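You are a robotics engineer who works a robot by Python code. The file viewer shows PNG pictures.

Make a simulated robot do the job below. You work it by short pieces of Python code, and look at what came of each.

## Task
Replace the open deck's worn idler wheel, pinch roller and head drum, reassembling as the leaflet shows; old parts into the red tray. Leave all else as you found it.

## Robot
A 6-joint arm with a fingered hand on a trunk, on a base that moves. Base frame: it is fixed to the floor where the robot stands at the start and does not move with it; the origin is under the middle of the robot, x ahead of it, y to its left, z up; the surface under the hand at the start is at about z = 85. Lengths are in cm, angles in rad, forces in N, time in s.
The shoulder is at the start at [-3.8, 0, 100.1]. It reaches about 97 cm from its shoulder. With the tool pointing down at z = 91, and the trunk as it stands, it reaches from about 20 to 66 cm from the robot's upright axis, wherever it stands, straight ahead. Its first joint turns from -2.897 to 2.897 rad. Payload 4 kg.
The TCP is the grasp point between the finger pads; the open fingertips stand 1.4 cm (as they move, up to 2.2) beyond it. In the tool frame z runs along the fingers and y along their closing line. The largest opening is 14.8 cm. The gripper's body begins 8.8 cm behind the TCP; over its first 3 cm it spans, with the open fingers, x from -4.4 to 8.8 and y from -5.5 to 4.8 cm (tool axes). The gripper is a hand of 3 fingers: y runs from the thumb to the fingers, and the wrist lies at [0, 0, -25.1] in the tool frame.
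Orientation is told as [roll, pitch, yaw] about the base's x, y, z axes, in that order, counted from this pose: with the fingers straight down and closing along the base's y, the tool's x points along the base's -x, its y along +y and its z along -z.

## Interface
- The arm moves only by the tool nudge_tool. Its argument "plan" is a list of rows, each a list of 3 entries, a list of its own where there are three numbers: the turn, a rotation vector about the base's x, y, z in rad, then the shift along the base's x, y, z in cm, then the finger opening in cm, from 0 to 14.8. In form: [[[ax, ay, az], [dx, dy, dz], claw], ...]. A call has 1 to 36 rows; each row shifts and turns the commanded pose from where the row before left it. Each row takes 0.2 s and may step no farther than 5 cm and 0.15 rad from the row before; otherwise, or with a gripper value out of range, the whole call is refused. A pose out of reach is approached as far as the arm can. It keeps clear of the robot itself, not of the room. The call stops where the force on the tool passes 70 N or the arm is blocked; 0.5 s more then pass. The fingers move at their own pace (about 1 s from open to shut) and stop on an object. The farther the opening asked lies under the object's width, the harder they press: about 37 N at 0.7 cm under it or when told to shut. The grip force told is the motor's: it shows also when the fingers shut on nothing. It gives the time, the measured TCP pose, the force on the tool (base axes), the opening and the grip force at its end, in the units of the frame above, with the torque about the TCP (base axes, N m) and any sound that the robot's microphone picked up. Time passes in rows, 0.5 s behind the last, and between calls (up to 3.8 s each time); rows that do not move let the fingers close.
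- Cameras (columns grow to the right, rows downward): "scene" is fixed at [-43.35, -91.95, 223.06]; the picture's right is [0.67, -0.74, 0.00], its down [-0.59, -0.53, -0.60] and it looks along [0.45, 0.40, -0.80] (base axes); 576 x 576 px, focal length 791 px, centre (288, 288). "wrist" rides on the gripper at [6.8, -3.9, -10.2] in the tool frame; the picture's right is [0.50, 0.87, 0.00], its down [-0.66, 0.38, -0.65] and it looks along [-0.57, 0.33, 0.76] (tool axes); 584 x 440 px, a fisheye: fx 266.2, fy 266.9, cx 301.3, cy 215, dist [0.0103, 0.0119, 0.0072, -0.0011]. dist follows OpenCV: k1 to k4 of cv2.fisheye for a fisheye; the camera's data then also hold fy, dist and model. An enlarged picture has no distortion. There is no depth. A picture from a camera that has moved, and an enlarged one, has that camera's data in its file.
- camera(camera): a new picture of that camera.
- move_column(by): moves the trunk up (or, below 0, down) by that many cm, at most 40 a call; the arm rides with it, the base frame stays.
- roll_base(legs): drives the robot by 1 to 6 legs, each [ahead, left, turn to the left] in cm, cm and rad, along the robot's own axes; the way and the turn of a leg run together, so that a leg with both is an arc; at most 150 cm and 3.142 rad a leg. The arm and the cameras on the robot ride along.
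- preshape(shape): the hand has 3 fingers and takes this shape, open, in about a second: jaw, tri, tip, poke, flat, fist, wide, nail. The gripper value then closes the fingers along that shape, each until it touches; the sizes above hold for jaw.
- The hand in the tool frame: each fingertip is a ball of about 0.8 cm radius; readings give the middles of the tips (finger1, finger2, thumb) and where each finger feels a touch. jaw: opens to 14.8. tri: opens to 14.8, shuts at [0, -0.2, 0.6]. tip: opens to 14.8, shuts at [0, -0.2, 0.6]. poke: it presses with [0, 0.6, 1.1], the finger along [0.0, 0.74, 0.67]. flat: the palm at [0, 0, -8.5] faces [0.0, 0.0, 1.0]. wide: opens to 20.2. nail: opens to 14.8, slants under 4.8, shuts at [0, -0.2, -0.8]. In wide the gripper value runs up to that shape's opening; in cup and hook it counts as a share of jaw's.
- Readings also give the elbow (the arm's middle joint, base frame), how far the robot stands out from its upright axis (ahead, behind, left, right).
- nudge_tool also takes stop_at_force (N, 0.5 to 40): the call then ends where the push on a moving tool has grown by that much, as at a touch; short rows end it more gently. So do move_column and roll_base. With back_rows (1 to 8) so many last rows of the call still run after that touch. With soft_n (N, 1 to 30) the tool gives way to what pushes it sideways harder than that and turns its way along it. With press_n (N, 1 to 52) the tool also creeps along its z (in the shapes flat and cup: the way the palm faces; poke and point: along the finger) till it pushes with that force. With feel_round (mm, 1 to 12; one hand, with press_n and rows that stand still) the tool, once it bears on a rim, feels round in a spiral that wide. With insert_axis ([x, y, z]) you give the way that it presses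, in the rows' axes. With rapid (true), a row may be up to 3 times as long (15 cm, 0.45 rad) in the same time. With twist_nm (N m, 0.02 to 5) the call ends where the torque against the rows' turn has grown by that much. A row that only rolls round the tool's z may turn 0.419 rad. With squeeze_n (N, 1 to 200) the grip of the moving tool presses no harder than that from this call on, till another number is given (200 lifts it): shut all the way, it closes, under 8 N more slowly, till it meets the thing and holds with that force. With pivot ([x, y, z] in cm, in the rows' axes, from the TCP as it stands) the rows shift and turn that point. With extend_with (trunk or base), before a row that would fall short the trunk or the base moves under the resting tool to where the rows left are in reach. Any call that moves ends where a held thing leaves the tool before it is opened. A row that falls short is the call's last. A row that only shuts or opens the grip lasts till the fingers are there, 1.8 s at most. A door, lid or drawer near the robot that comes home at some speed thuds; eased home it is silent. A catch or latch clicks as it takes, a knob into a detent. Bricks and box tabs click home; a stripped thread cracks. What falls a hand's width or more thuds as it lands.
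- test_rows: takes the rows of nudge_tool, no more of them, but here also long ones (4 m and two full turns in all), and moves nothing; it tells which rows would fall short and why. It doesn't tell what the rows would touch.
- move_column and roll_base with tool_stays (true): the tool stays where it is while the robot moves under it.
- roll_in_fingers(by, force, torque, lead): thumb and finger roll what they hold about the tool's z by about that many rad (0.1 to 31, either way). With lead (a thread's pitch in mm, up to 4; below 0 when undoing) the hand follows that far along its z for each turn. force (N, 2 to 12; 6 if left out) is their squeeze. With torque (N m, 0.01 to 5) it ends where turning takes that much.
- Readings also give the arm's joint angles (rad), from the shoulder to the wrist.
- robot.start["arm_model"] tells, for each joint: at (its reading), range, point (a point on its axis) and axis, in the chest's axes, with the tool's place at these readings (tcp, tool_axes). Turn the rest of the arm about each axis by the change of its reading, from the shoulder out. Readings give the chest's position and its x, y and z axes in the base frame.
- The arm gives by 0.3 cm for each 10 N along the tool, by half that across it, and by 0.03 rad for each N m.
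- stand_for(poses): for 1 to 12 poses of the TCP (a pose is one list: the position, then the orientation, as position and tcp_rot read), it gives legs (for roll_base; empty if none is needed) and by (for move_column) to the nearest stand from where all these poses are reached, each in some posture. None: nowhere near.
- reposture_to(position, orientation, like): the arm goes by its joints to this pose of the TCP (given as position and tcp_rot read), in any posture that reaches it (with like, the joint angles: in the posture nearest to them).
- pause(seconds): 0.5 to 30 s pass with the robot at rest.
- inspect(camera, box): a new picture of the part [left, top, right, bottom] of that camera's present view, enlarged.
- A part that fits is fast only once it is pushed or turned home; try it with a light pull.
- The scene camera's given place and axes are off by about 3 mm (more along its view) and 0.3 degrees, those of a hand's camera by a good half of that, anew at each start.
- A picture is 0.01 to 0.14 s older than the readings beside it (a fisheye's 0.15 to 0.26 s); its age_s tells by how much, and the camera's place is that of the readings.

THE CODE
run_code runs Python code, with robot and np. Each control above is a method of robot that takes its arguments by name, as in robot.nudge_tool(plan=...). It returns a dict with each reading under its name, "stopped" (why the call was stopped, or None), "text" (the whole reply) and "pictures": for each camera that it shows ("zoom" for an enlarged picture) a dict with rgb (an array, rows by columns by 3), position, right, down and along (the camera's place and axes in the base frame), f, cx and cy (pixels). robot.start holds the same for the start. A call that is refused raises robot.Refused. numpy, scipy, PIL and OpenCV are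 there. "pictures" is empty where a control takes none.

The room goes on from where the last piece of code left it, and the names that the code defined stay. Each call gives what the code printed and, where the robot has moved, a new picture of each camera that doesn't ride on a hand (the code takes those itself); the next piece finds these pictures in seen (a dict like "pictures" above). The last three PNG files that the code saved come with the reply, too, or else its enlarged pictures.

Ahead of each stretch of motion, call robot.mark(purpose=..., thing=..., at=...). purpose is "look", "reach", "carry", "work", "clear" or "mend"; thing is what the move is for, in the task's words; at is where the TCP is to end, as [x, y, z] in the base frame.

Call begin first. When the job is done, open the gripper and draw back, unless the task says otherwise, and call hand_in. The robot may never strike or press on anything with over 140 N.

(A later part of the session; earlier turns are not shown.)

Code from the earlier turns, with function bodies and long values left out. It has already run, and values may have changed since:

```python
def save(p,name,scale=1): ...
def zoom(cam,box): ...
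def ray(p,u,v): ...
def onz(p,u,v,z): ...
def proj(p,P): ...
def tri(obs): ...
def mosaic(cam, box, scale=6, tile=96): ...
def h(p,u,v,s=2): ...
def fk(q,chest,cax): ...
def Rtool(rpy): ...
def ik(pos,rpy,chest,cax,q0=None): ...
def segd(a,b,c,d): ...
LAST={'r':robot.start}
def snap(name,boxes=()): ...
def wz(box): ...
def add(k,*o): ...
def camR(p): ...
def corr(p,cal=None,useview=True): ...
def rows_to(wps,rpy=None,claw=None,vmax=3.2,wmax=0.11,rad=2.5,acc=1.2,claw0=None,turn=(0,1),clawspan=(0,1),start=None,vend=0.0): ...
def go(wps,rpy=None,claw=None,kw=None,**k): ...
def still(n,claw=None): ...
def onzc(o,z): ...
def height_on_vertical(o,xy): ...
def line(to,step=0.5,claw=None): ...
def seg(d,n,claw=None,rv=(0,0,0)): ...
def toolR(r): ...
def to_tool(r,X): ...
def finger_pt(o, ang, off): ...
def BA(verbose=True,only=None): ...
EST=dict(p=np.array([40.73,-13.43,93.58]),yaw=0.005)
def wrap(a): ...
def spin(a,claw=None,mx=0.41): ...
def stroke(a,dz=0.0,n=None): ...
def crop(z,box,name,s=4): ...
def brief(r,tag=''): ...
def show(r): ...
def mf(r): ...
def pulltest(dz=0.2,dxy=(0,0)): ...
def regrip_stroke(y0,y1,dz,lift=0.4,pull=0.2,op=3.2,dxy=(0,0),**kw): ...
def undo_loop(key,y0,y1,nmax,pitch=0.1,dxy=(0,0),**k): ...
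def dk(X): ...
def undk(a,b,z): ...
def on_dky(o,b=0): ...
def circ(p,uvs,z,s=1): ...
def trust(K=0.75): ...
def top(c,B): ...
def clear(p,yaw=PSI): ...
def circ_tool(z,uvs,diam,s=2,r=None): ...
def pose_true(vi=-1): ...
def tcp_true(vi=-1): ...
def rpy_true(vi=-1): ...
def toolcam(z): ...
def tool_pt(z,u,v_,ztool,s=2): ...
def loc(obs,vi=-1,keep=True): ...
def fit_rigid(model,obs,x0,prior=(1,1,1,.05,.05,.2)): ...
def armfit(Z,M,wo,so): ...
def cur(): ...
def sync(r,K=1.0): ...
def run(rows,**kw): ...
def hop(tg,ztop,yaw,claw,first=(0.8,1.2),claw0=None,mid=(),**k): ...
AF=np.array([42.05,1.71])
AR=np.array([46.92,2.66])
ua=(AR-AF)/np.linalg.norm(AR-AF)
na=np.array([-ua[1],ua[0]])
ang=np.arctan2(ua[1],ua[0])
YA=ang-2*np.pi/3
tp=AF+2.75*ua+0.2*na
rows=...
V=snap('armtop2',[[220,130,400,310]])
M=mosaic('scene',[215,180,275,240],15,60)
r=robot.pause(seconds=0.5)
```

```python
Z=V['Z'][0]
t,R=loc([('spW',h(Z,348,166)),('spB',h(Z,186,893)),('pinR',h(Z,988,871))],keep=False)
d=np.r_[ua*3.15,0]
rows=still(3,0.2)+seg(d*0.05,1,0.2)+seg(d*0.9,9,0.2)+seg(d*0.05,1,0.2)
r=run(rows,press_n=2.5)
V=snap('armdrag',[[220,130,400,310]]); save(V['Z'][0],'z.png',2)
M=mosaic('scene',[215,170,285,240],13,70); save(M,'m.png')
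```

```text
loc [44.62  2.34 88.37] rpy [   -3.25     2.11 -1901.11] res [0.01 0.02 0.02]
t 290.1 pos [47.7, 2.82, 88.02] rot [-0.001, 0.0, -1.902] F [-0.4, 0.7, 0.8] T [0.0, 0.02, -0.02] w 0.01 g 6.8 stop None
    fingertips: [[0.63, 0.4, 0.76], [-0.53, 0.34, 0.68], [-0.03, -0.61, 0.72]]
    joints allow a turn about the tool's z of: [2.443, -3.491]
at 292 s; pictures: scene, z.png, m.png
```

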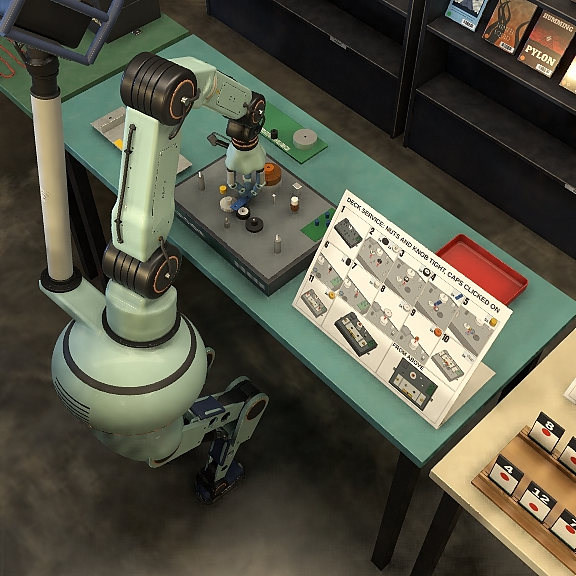

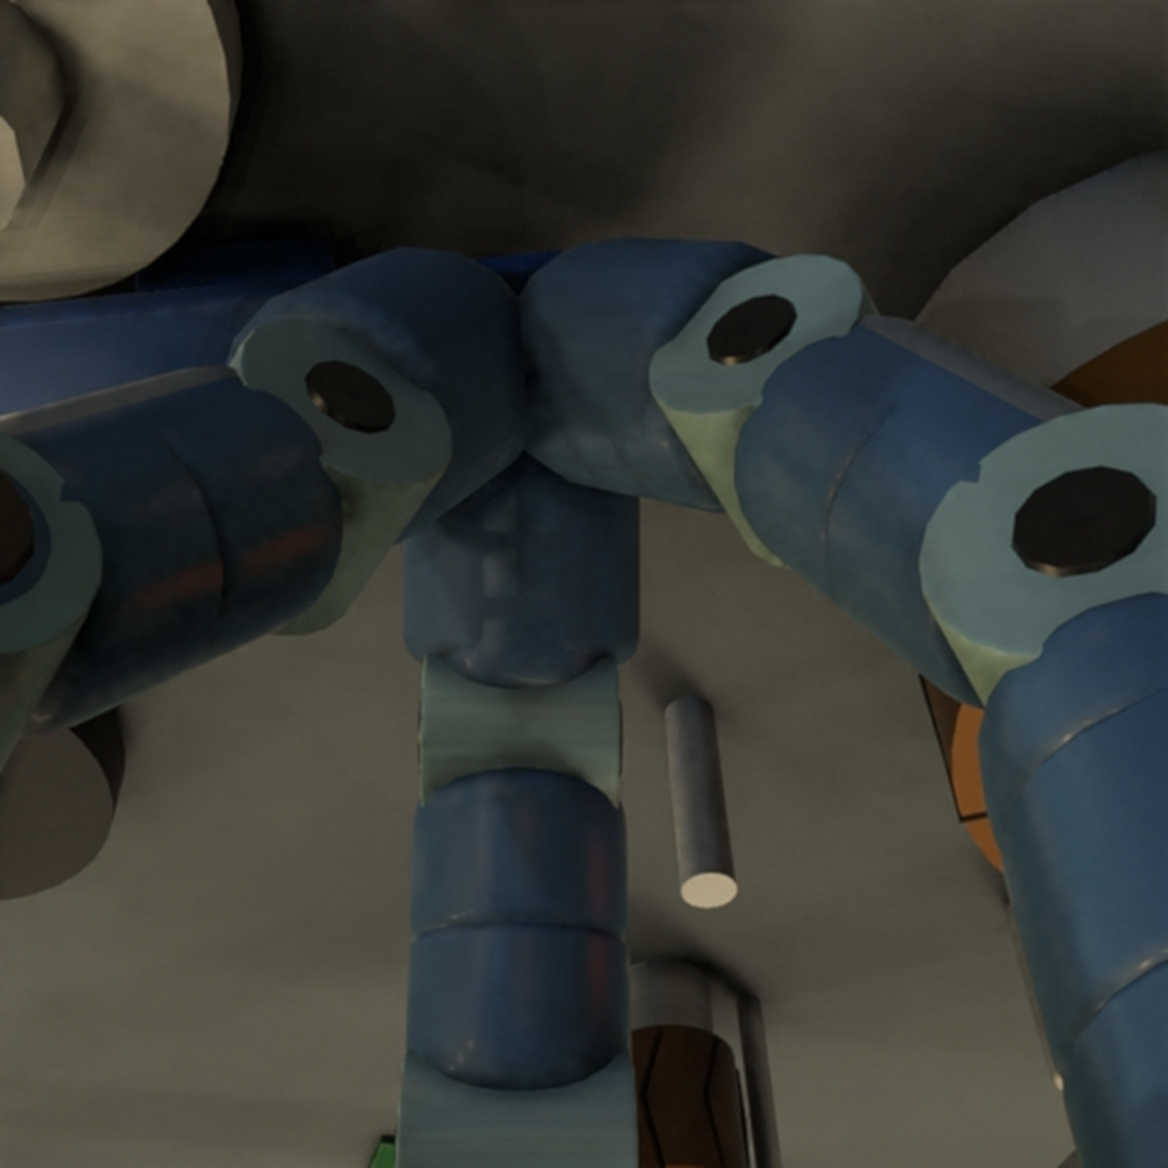

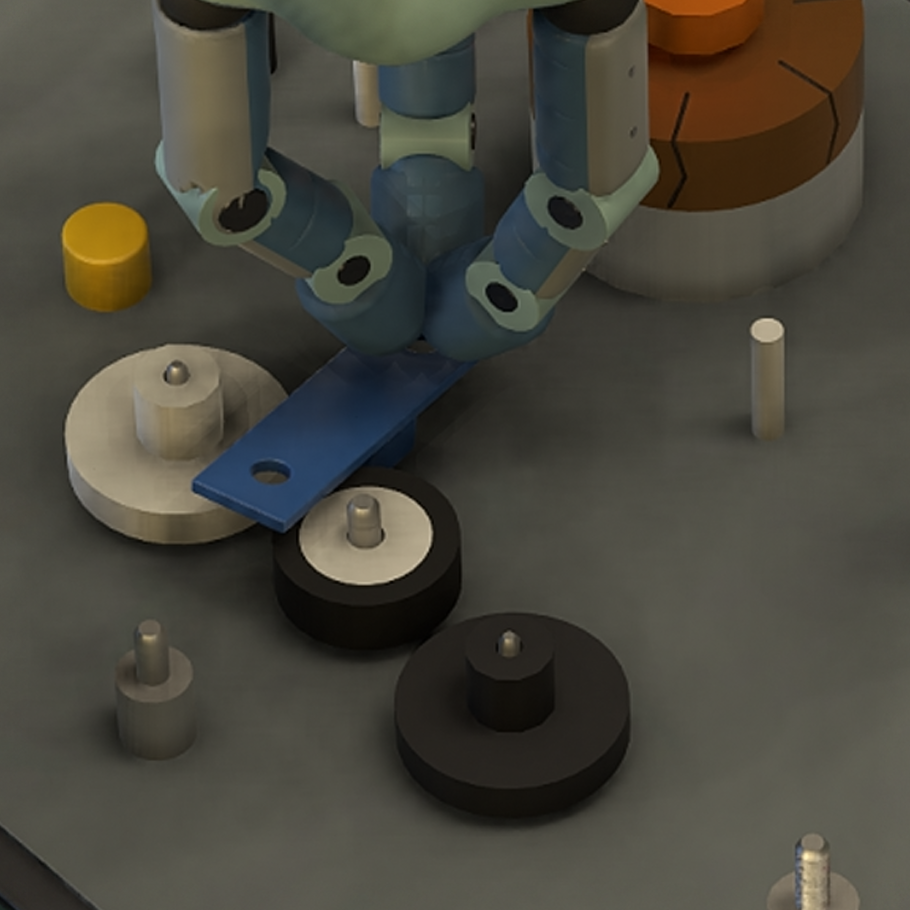

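```python
M20=M
V=snap('armdrag2',[[150,110,310,270]]); save(V['Z'][0],'z.png',2); save(V['W'],'w.png',2)
print(LAST['r']['text'][:400])
for z in [86.9,87.1,87.3]:
    print(z,[np.round(onzc((M20,u,v),z),2).tolist() for u,v in [(193,483),(285,524),(270,471)]])
```

```text
t: 290.1
position: [47.7, 2.82, 88.02]
tcp_rot: [-0.001, 0.0, -1.902]
ft_force: [-0.4, 0.7, 0.8]
ft_torque: [0.0, 0.02, -0.02]
grip_width: 0.01
grasp_force: 6.8
shape: wide
fingertips: [[0.63, 0.4, 0.76], [-0.53, 0.34, 0.68], [-0.03, -0.61, 0.72]]
joint angles: [-0.206, 0.007, 0.0, 2.199, -0.058, 0.745, 0.572]
elbow: [22.09, -3.34, 135.97]
joints allow a turn about the tool's z of: [2.443, -3.491]
86.9 [[41.87, 2.87, 86.9], [42.27, 0.94, 86.9], [43.01, 2.05, 86.9]]
87.1 [[41.74, 2.73, 87.1], [42.14, 0.81, 87.1], [42.88, 1.91, 87.1]]
87.3 [[41.62, 2.59, 87.3], [42.02, 0.67, 87.3], [42.76, 1.77, 87.3]]
at 295 s; pictures: z.png, w.png
```

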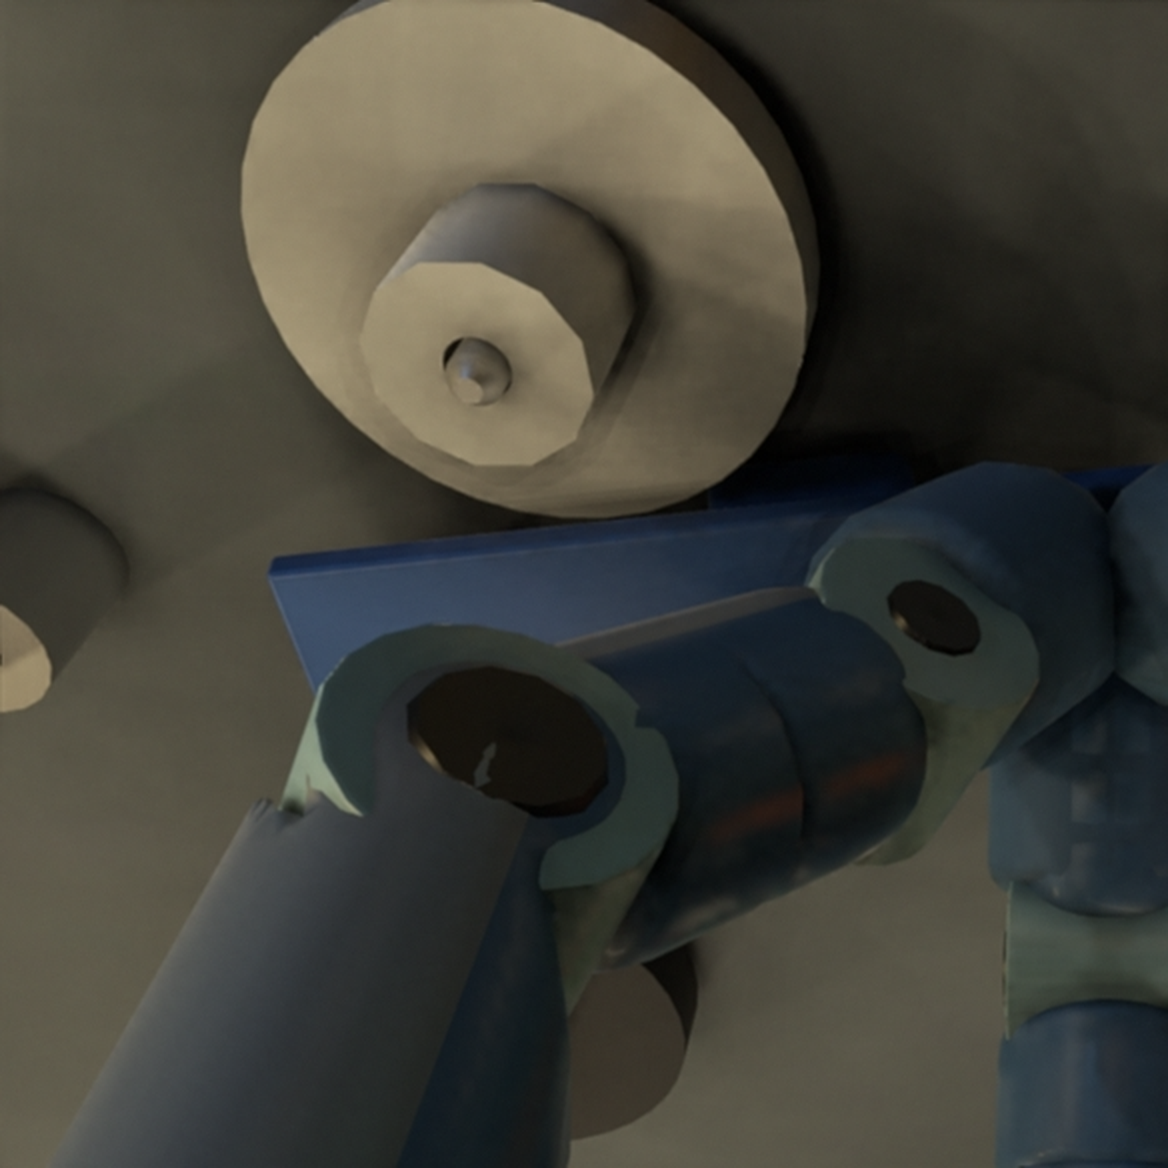

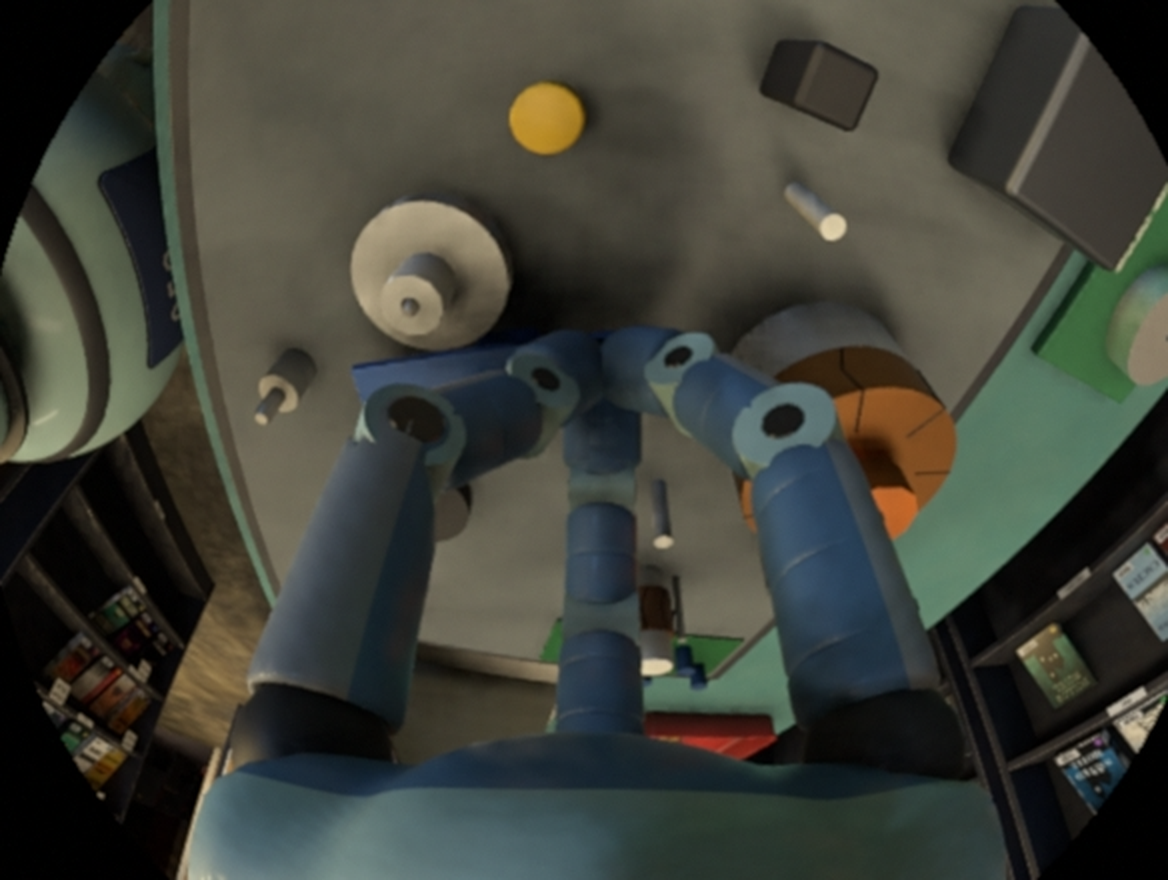

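```python
YB=-1.55
robot.mark(purpose='mend',thing='blue arm: reach for its front end',at=[44.5,2.0,89.3])
pre=seg([0,0,0.3],1,0.2)+seg([0,0,0.6],1,0.2)
p0,o0=cur()
rows=pre+rows_to([[47.2,2.75,90.0],[44.5,2.0,90.0],[44.5,2.0,89.3]],rpy=[-0.1,0,YB],claw=6.2,rad=0.6,vmax=1.2,acc=0.6,start=(p0+np.array([0,0,0.9]),o0),claw0=0.2,clawspan=(0.15,0.9))
print(len(rows),np.round(np.sum([x[1] for x in rows],0)+p0,2),np.round(np.sum([x[0] for x in rows],0),3))
r=run(rows+still(2,6.2))
V=snap('armfront',[[215,130,395,310]]); save(V['Z'][0],'z.png',2)
M=mosaic('scene',[215,170,285,240],13,70); save(M,'m.png'); print(EST)
```

```text
8 [44.5  2.  89.3] [0.01 0.1  0.35]
t 296.7 pos [44.45, 2.07, 89.34] rot [-0.097, 0.004, -1.549] F [0.2, -0.1, -0.2] T [-0.01, 0.0, -0.03] w 6.05 g 0.1 stop None
    mean force: [-0.1, -0.12, -0.02]
    fingertips: [[3.28, 1.94, 0.61], [-3.39, 1.9, 0.56], [0.04, -3.9, 0.64]]
    joints allow a turn about the tool's z of: [2.793, -3.142]
{'p': array([44.48,  2.03, 89.32]), 'yaw': np.float64(-1.5497732410509857), 'tilt': array([-0.1,  0. ])}
at 297 s; pictures: scene, z.png, m.png
```

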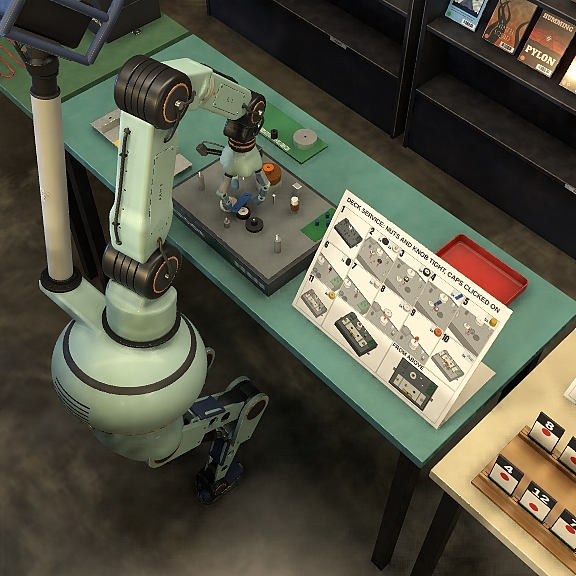

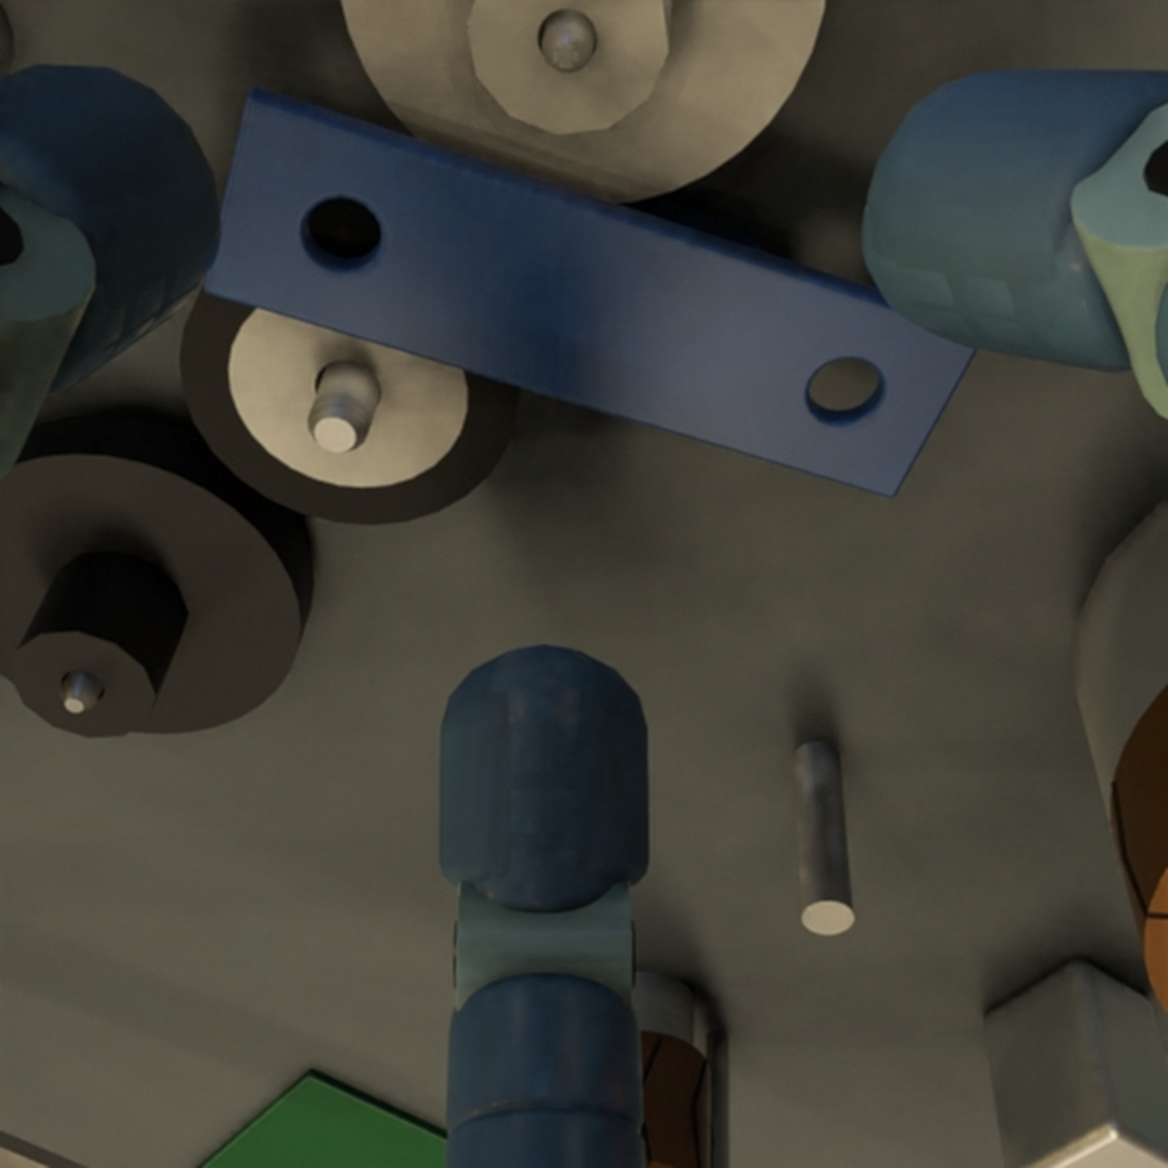

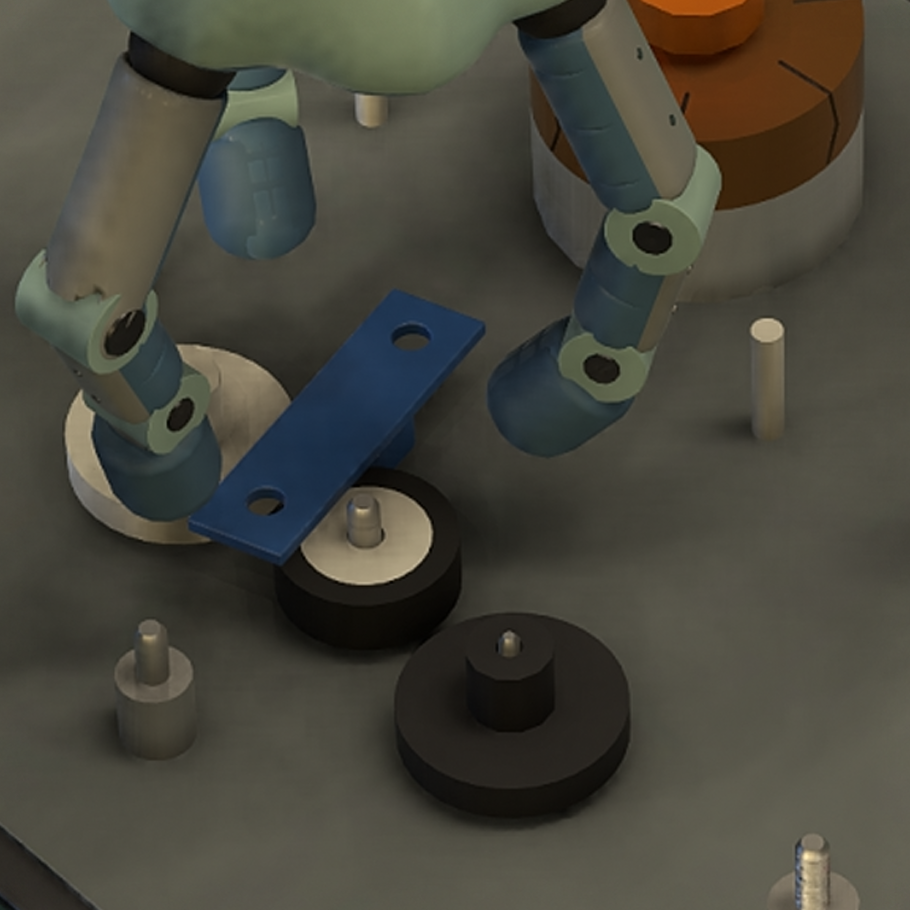

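```python
Z=V['Z'][0]; M21=M
t,R=loc([('spW',h(Z,569,51)),('spB',h(Z,75,705)),('pinR',h(Z,828,917)),('idlerpin',h(Z,335,433))],keep=True)
pts={}
for nm,o in [('fh',[(M,266,501),h(Z,341,236)]),('rh',[(M,411,336),h(Z,845,393)]),('FL',[(M,189,519),h(Z,248,101)]),('FR',[(M,283,556),h(Z,206,291)]),('RR',[(M,486,322),h(Z,893,497)])]:
    q=tri(o); pts[nm]=q[0]; print(nm,q)
```

```text
loc [44.44  1.92 89.28] rpy [  -96.54     2.26 -1549.78] res [0.02 0.01 0.   0.02]
fh (array([42.28,  1.62, 86.99]), [0.1057850810026101, 0.1057850810026213])
rh (array([47.11,  2.7 , 86.76]), [0.09370278470307589, 0.0937027847030786])
FL (array([41.03,  2.32, 86.99]), [0.10718041334567863, 0.10718041334568836])
FR (array([41.48,  0.42, 87.04]), [0.09172530800701496, 0.09172530800700002])
RR (array([48.29,  1.96, 86.72]), [0.07516808503283574, 0.07516808503283541])
at 297 s; pictures: none, as the robot has not moved
```

```python
trust(0.8)
robot.mark(purpose='mend',thing='blue arm: push clear of the reel and grip',at=[45.08,2.3,87.55])
S0=np.array([44.37,1.72,87.36]); S1=np.array([45.08,2.30,87.57])
rows=rows_to([[S0[0],S0[1],88.8],S0],rpy=[-0.1,0,YB],claw=7.0,rad=0.3,vmax=0.6,acc=0.4,clawspan=(0,0.2))
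rows=[[a,b,7.0] for a,b,c in rows]
r=run(rows+still(1,7.0),stop_at_force=3)
if not r['stopped']:
    n=8; f=(4.3-2.6)/(4.3-2.07)
    rows=[[[0,0,0],((S1-S0)*f/n).tolist(),float(7.0-(7.0-3.6)*(i+1)/n)] for i in range(n)]
    r=run(rows+still(2,3.6),stop_at_force=3,squeeze_n=5)
V=snap('armpush',[[215,130,395,310]]); save(V['Z'][0],'z.png',2)
M=mosaic('scene',[215,170,285,240],13,70); save(M,'m.png'); print(EST)
```

```text
t 298.2 pos [44.47, 1.81, 87.39] rot [-0.103, -0.003, -1.552] F [0.4, -0.1, -0.4] T [0.02, -0.02, -0.03] w 6.89 g 0.0 stop None
    fingertips: [[3.71, 2.13, 0.64], [-3.65, 2.19, 0.58], [-0.02, -4.31, 0.56]]
    joints allow a turn about the tool's z of: [2.793, -3.142]
t 301.6 pos [45.05, 2.09, 87.46] rot [-0.103, -0.003, -1.552] F [0.1, 0.4, -1.2] T [-0.03, -0.02, 0.04] w 3.5 g 0.0 stop None
    mean force: [0.16, 0.02, 0.17]
    fingertips: [[2.13, 1.3, 0.54], [-2.16, 1.31, 0.59], [-0.04, -2.68, 0.6]]
    joints allow a turn about the tool's z of: [2.793, -3.142]
Traceback (most recent call last):
  File "code85", line 12, in <module>
    M=mosaic('scene',[215,170,285,240],13,70); save(M,'m.png'); print(EST)
  File "code4", line 6, in mosaic
    q=dict(position=p['position'],right=p['right'],down=p['down'],along=p['along'],f=p['f']*scale,cx=(p['cx']-x0)*scale,cy=(p['cy']-y0)*scale)
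                    ~^^^^^^^^^^^^
IndexError: only integers, slices (`:`), ellipsis (`...`), numpy.newaxis (`None`) and integer or boolean arrays are valid indices
at 302 s; pictures: scene, z.png
```

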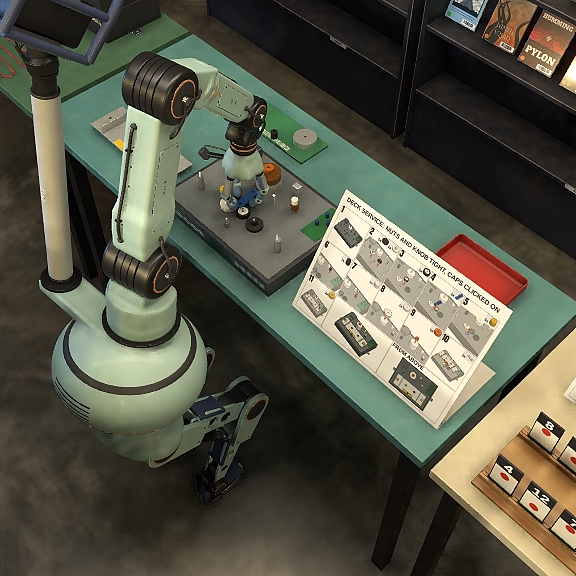

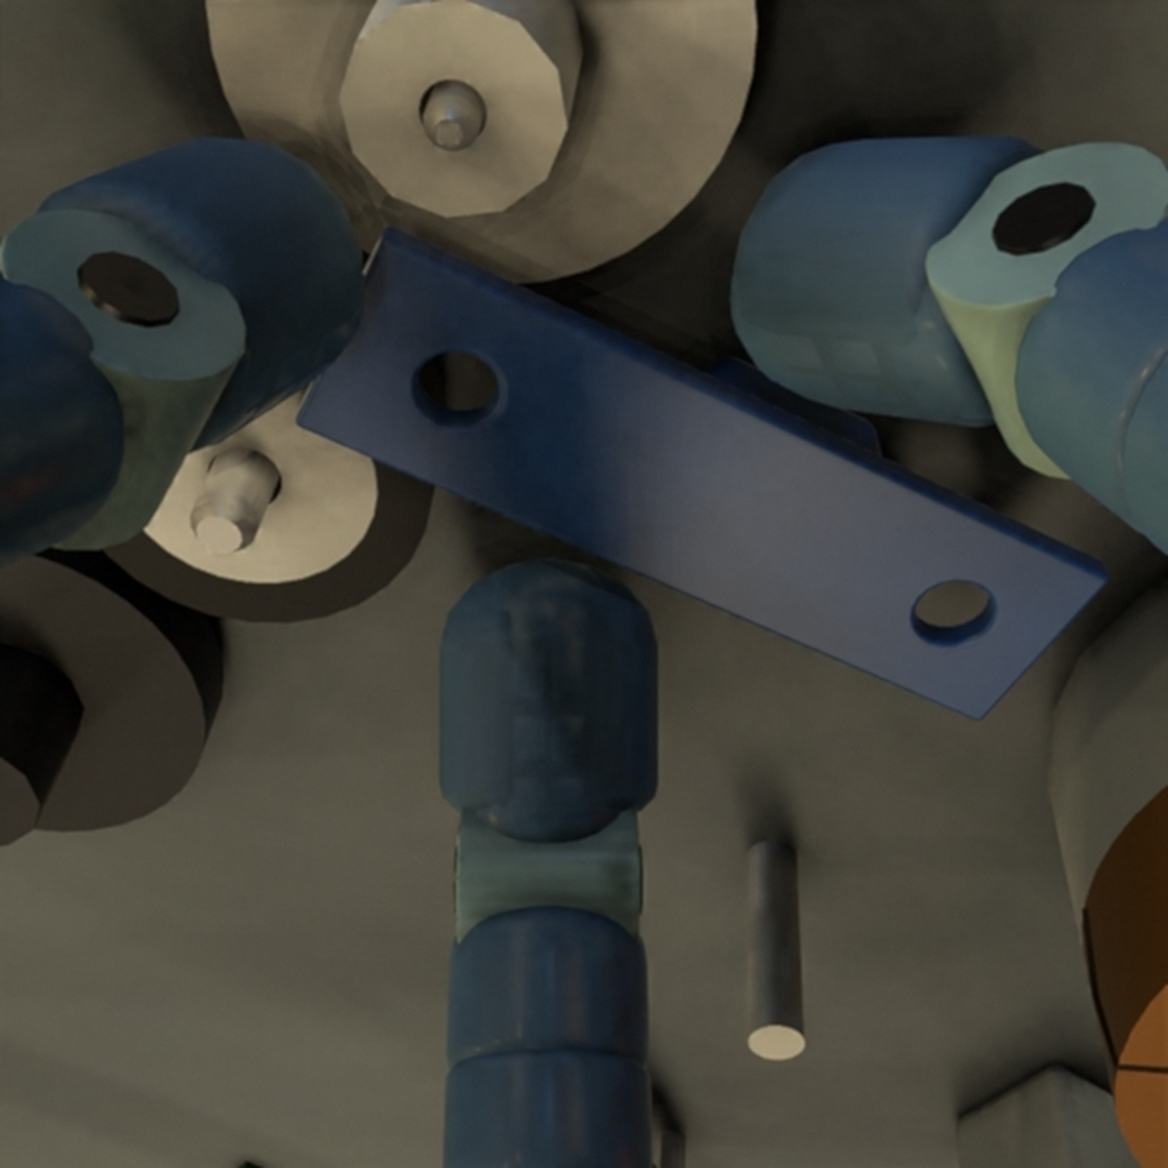

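```python
import types,dis
used=set()
def gl(c):
    s={i.argval for i in dis.get_instructions(c) if i.opname=='LOAD_GLOBAL'}
    for k in c.co_consts:
        if hasattr(k,'co_code'): s|=gl(k)
    return s
for k_,v_ in list(globals().items()):
    if isinstance(v_,types.FunctionType) and v_.__code__.co_filename.startswith('code'):
        g_={x for x in gl(v_.__code__) if x in globals() and not isinstance(globals()[x],(types.FunctionType,types.ModuleType))}
        if g_-{'robot'}: print(k_,g_-{'robot'})
T0_,T1_=S0,S1
print(robot.start.keys())
```

```text
mosaic {'S0'}
top {'e', 'Sc'}
fk {'AM', 'Rot'}
Rtool {'Rot', 'R0'}
ik {'Rot', 'st'}
show {'QUIET'}
snap {'VIEWS', 'LAST'}
wz {'VIEWS'}
add {'OBS'}
corr {'Rot', 'CAL'}
BA {'P', 'PLANES', 'FIX', 'Rot', 'CAL', 'VS', 'VIEWS', 'OBS'}
cur {'EST'}
rows_to {'CL', 'Rot'}
run {'CL', 'EST'}
still {'CL'}
line {'CL'}
seg {'CL'}
finger_pt {'VIEWS'}
sync {'EST'}
spin {'CL'}
brief {'LAST'}
_show {'LAST'}
regrip_stroke {'EST'}
undo_loop {'TURNED'}
F {'Rot'}
dk {'ex', 'ey', 'C0'}
undk {'ex', 'ey', 'C0'}
on_dky {'ey', 'C0'}
trust {'EST'}
clear {'TL', 'q0', 'ch', 'cax', 'TR'}
pose_true {'Rot', 'CAL', 'VIEWS', 'CM', 'RM'}
rpy_true {'Rot', 'R0'}
toolcam {'CM', 'RM', 'Rot', 'CAL'}
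loc {'VIEWS', 'CAL', 'VS', 'P'}
fit_rigid {'Rot'}
armfit {'model', 'P'}
hop {'CL'}
dict_keys(['stopped', 'text', 't', 'position', 'tcp_rot', 'ft_force', 'ft_torque', 'grip_width', 'grasp_force', 'shape', 'fingertips', 'joint angles', 'elbow', 'trunk travel left (down, up)', 'robot x, y, heading', 'stands out', 'chest position', 'chest axes', 'pictures', 'arm_model'])
at 302 s; pictures: none, as the robot has not moved
```

```python
S0=robot.start['pictures']['scene']
Z=V['Z'][0]
t,R=loc([('spW',h(Z,447,135)),('pinR',h(Z,776,1042)),('idlerpin',h(Z,220,534))],keep=True)
M=mosaic('scene',[215,170,285,240],13,70); save(M,'m.png'); print(EST)
for nm,uv,z in [('fh',(456,389),86.9),('rh',(952,613),86.68),('FL',(384,240),86.95),('FR',(299,424),86.95),('RR',(978,719),86.63),('RL',(1104,582),86.63)]:
    print(nm,np.round(onzc(h(Z,*uv),z),2))
print(np.round([t+R@np.array(x) for x in r['fingertips']],2))
```

```text
loc [45.05  2.23 87.54] rpy [ -104.7     -2.46 -1552.14] res [0.01 0.02 0.03]
{'p': array([44.99,  2.15, 87.5 ]), 'yaw': np.float64(-1.551277839829931), 'tilt': array([-0.1, -0. ])}
fh [44.32  1.96 86.9 ]
rh [49.36  2.31 86.68]
FL [43.17  2.88 86.95]
FR [43.36  0.91 86.95]
RR [50.46  1.38 86.63]
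RL [50.25  3.34 86.63]
[[46.25  4.38 86.86]
 [46.33  0.09 86.82]
 [42.32  2.14 87.22]]
at 302 s; pictures: m.png
```

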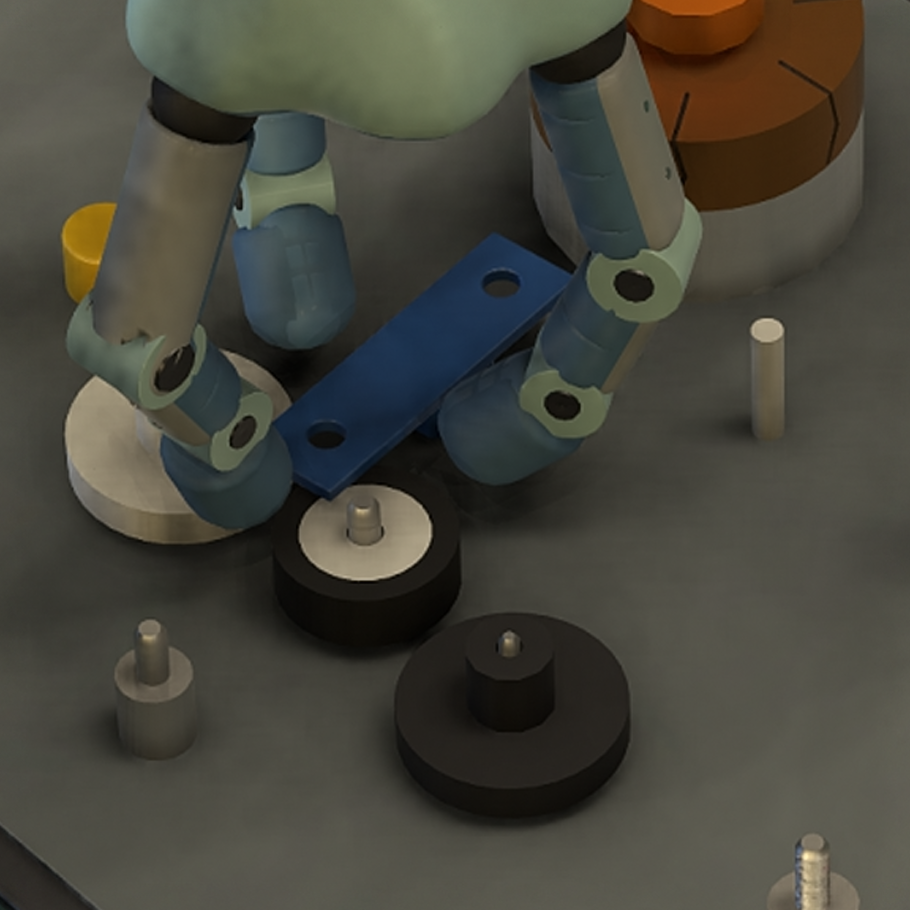

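```python
rows=[[[0,0,0],[-0.1,-0.01,0],3.15],[[0,0,0],[-0.1,-0.01,0],2.8],[[0,0,0],[0,0,0],2.45],[[0,0,0],[0,0,0],2.05]]+still(3,2.05)
r=run(rows,squeeze_n=5)
print(r['text'][:500])
V=snap('armgrip',[[215,130,395,310]]); save(V['Z'][0],'z.png',2)
M=mosaic('scene',[215,170,285,240],13,70); save(M,'m.png')
```

```text
t 303.8 pos [44.84, 2.25, 87.52] rot [-0.103, -0.003, -1.552] F [0.1, 0.3, 2.8] T [0.03, 0.02, 0.0] w 2.42 g 5.0 stop None
    mean force: [0.36, 0.19, 1.1]
    fingertips: [[1.46, 0.72, 0.41], [-1.52, 0.8, 0.47], [0.08, -1.72, 0.38]]
    touch: [[1.03, 0.86, 1.17], [-0.92, 0.83, 0.72], [-0.3, -1.57, 1.12]]
    joints allow a turn about the tool's z of: [2.793, -3.142]
t: 303.8
position: [44.84, 2.25, 87.52]
tcp_rot: [-0.103, -0.003, -1.552]
ft_force: [0.1, 0.3, 2.8]
mean force: [0.36, 0.19, 1.1]
ft_torque: [0.03, 0.02, 0.0]
grip_width: 2.42
grasp_force: 5.0
shape: wide
fingertips: [[1.46, 0.72, 0.41], [-1.52, 0.8, 0.47], [0.08, -1.72, 0.38]]
touch: [[1.03, 0.86, 1.17], [-0.92, 0.83, 0.72], [-0.3, -1.57, 1.12]]
joint angles: [-0.192, 0.009, 0.0, 2.218, -0.03, 0.824, 0.19]
elbow: [22.3, -3.44, 135.81]
joints allow a turn about the tool's z of: [2.793, -3.142]
t
at 304 s; pictures: scene, z.png, m.png
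```

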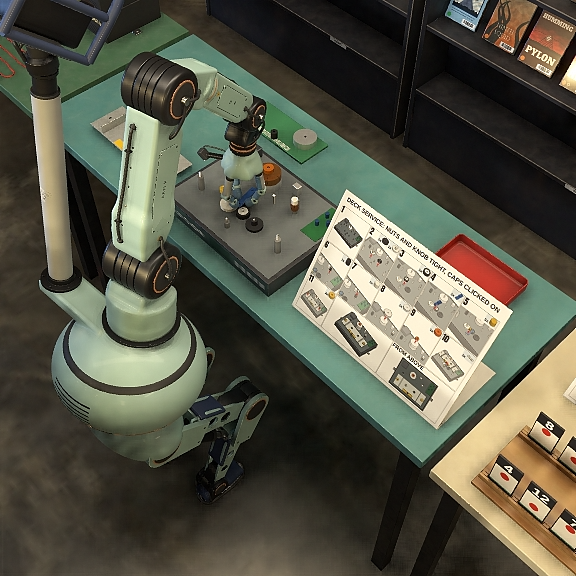

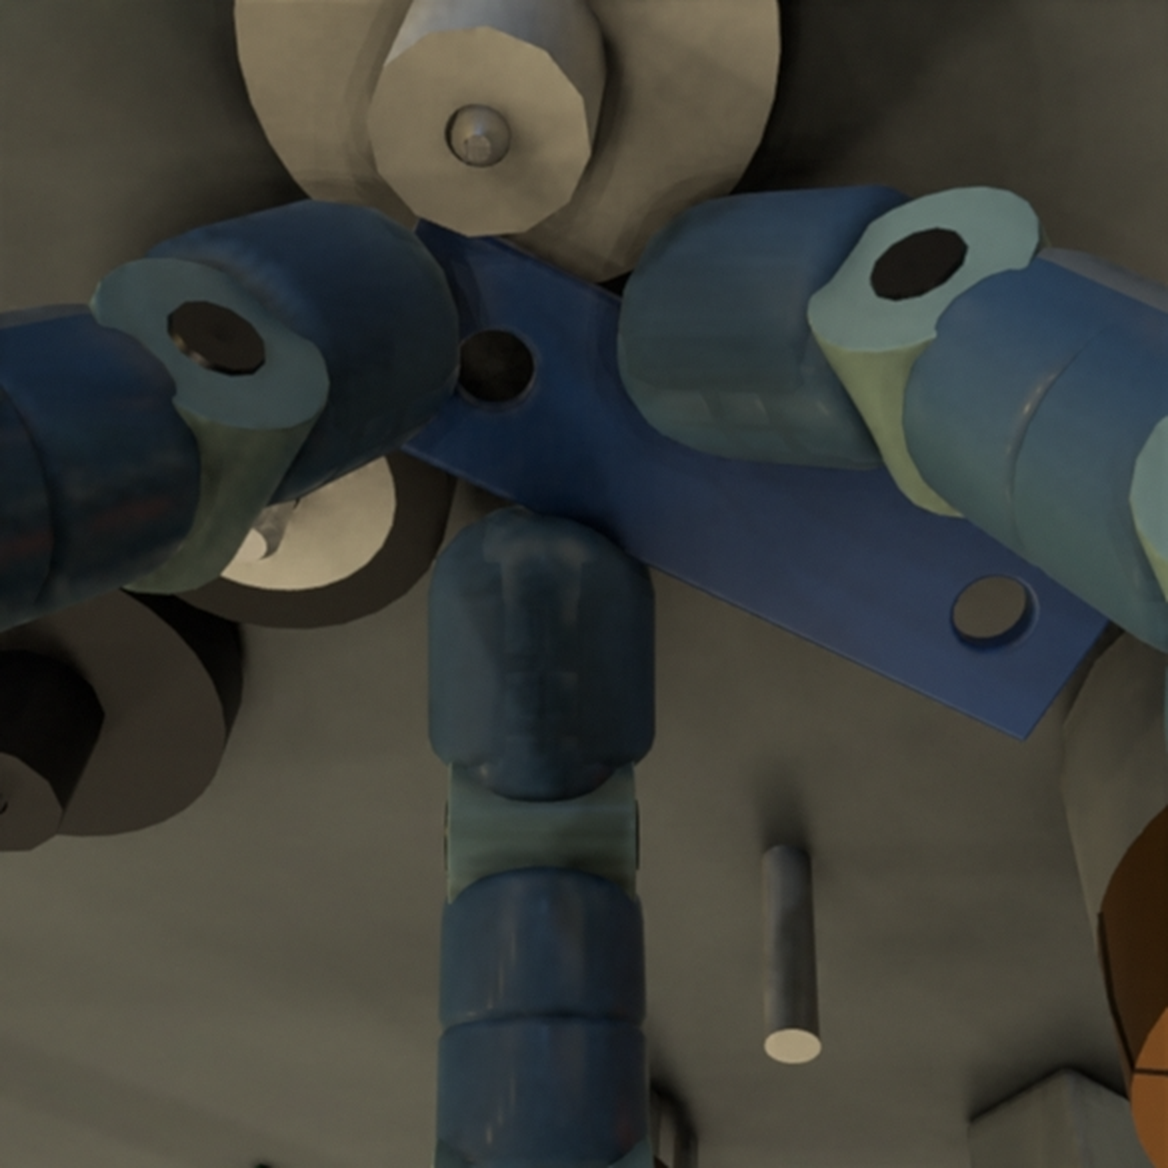

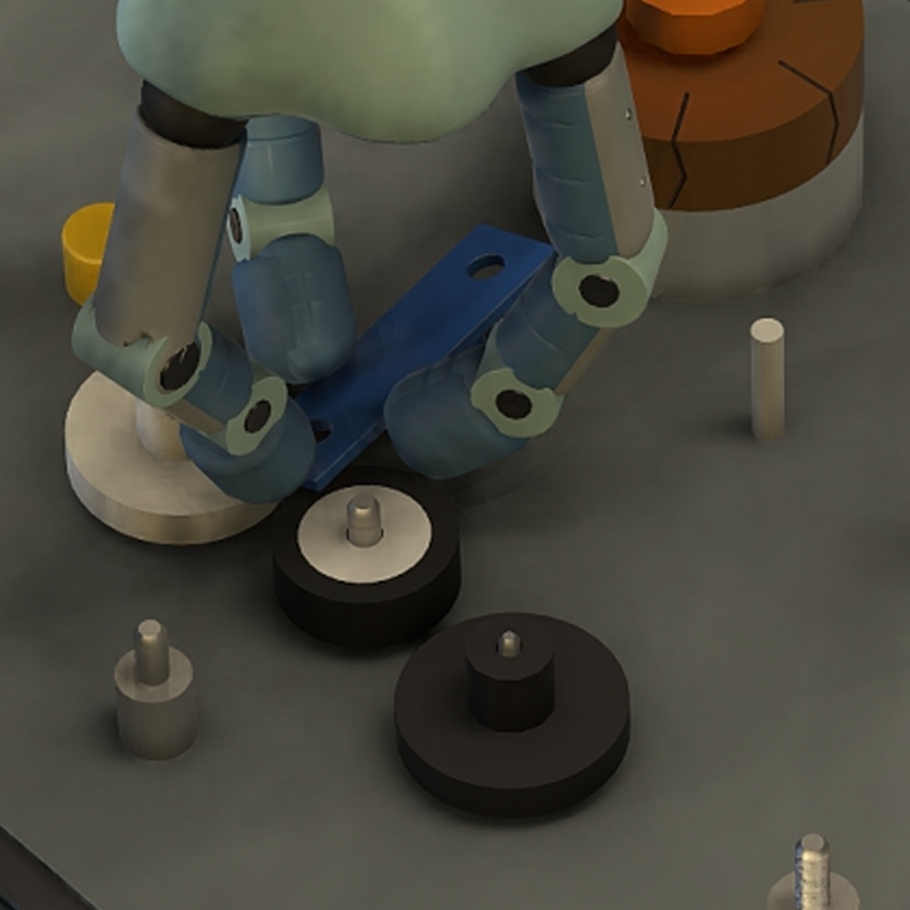

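```python
robot.mark(purpose='mend',thing='blue arm: grip anew, lower',at=[45.25,2.2,87.1])
r=run([[[0,0,0],[0.05,0,0],2.9],[[0,0,0],[0.1,0,0],3.4],[[0,0,0],[0.1,0,0],4.0]]+still(3,4.0))
V=snap('armopen',[[215,130,395,310]]); save(V['Z'][0],'z.png',2)
M=mosaic('scene',[215,170,285,240],13,70); save(M,'m.png')
```

```text
t 305.9 pos [45.07, 2.33, 87.64] rot [-0.103, -0.003, -1.552] F [0.8, 0.7, -0.3] T [0.0, -0.03, -0.02] w 4.1 g 0.0 stop None
    mean force: [0.04, 0.43, 0.01]
    fingertips: [[2.33, 1.44, 0.63], [-2.44, 1.37, 0.64], [-0.01, -2.78, 0.62]]
    joints allow a turn about the tool's z of: [2.793, -3.142]
at 306 s; pictures: scene, z.png, m.png
```

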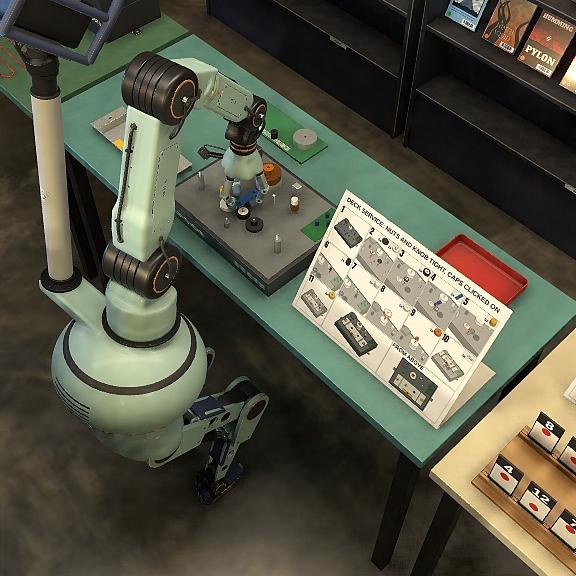

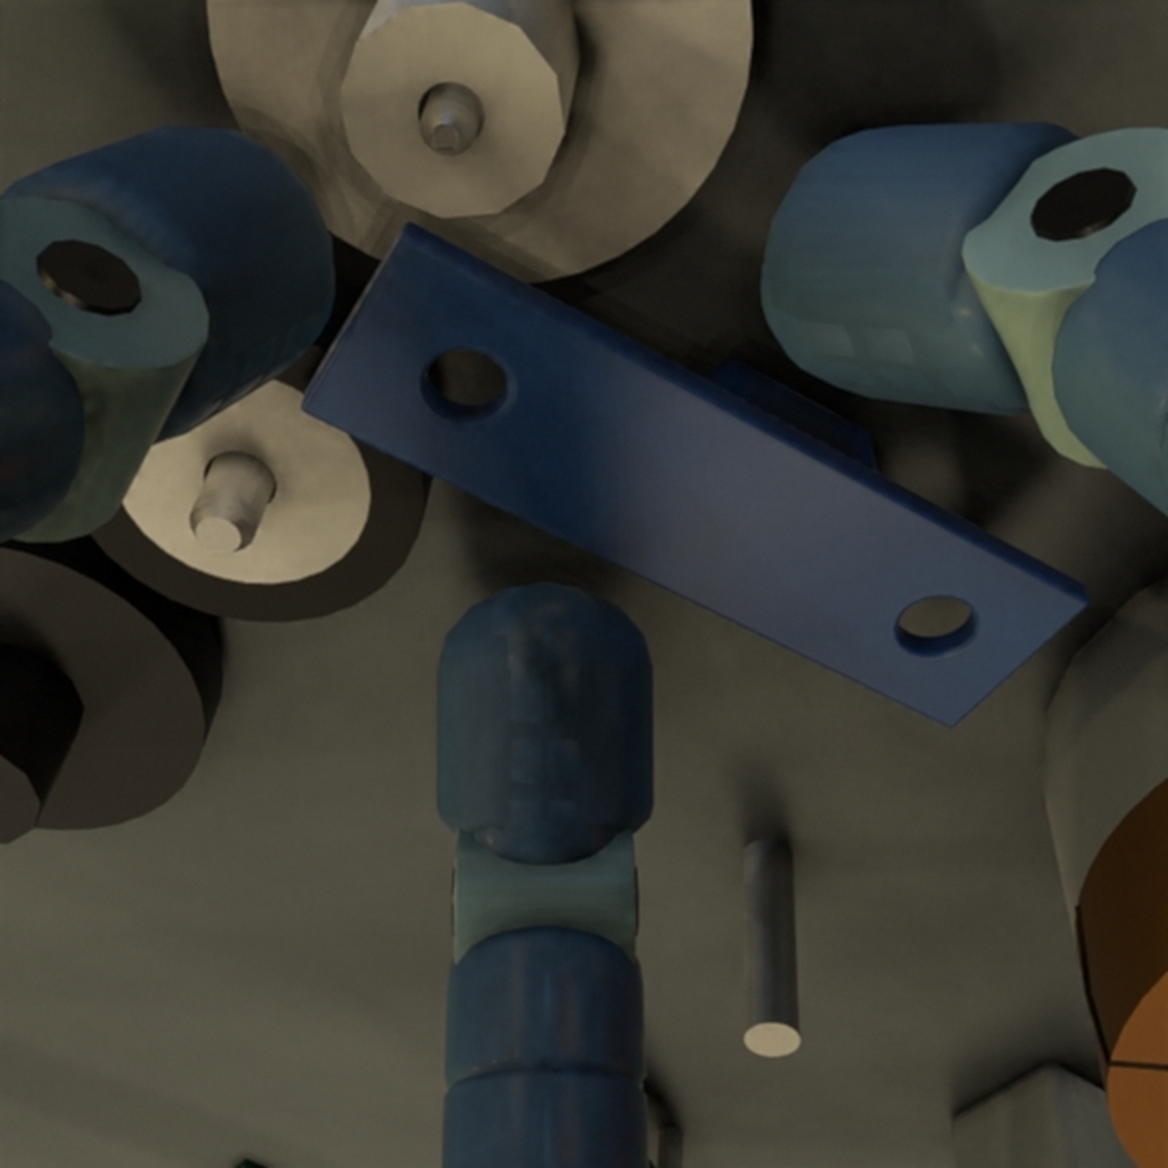

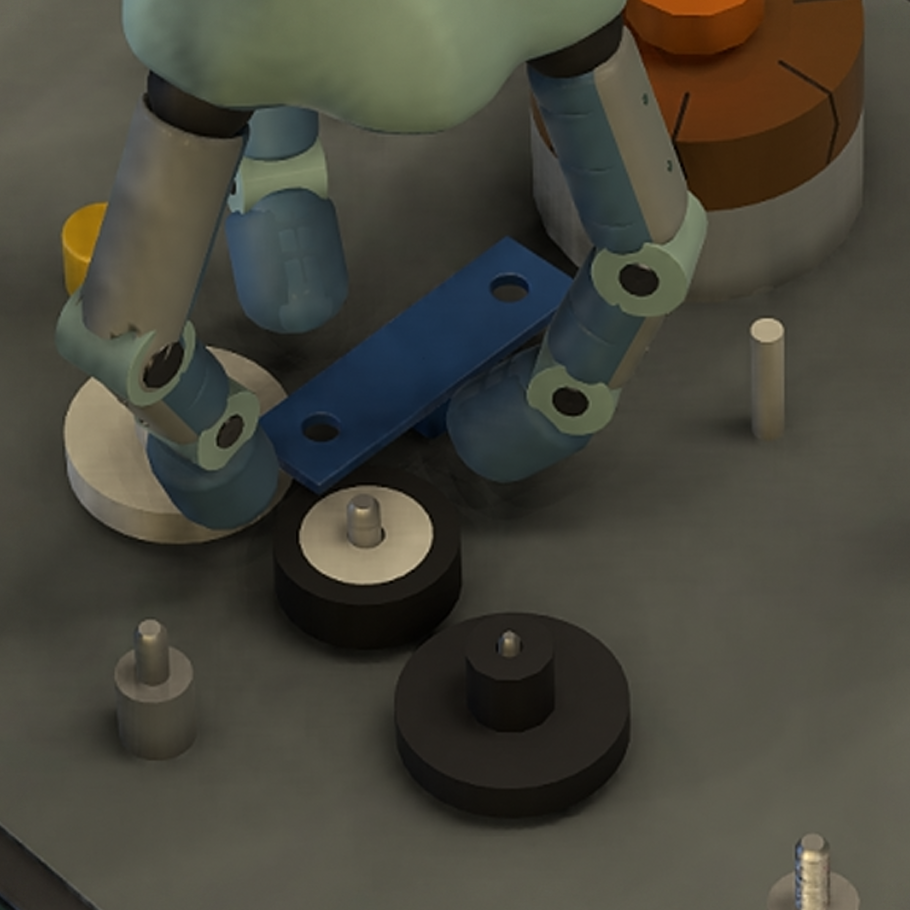

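```python
Z=V['Z'][0]
t,R=loc([('spW',h(Z,443,139)),('pinR',h(Z,772,1039)),('idlerpin',h(Z,218,532))],keep=True)
for nm,o in [('fh',[(M,320,427),h(Z,468,384)]),('rh',[(M,510,286),h(Z,935,626)]),('RL',[(M,509,236),h(Z,1086,602)]),('FR',[(M,320,485),h(Z,303,408)])]:
    print(nm,tri(o))
print(np.round([t+R@np.array(x) for x in r['fingertips']],2)); print(EST)
trust(0.8)
TG=np.array([45.2,2.15,87.12]); RP=[-0.32,0,YB]
Rg=Rtool(RP)
for rr in (2.8,2.05):
    print(np.round([TG+Rg@np.array(x) for x in [[rr*.866,rr/2,.6],[-rr*.866,rr/2,.6],[0,-rr,.6]]],2))
rows=rows_to([TG],rpy=RP,claw=4.0,vmax=0.25,wmax=0.06)
print(len(rows)); print(robot.test_rows(plan=rows)['text'][:300])
```

```text
loc [45.05  2.29 87.6 ] rpy [ -101.94    -2.58 -1550.03] res [0.01 0.03 0.04]
fh (array([44.22,  2.16, 87.01]), [0.09819344377211389, 0.09819344377212733])
rh (array([49.15,  2.19, 86.82]), [0.0591774083066557, 0.05917740830664291])
RL (array([50.12,  3.14, 86.73]), [0.05630628715945102, 0.0563062871594741])
FR (array([43.17,  1.16, 87.02]), [0.08834679671311049, 0.08834679671310854])
[[46.37  4.64 86.82]
 [46.4  -0.13 86.83]
 [42.23  2.22 87.26]]
{'p': array([45.05,  2.21, 87.56]), 'yaw': np.float64(-1.5515667038979586), 'tilt': array([-0.1, -0. ])}
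[[46.29  4.6  86.11]
 [46.39 -0.25 86.11]
 [42.35  2.09 87.43]]
[[45.95  3.94 86.23]
 [46.02  0.39 86.23]
 [43.07  2.11 87.2 ]]
5
every row is in reach
fingertips at the last pose, as now bent (base frame): [[46.3, 4.6, 86.1], [46.4, -0.2, 86.1], [42.4, 2.1, 87.4]]
at 306 s; pictures: scene
```

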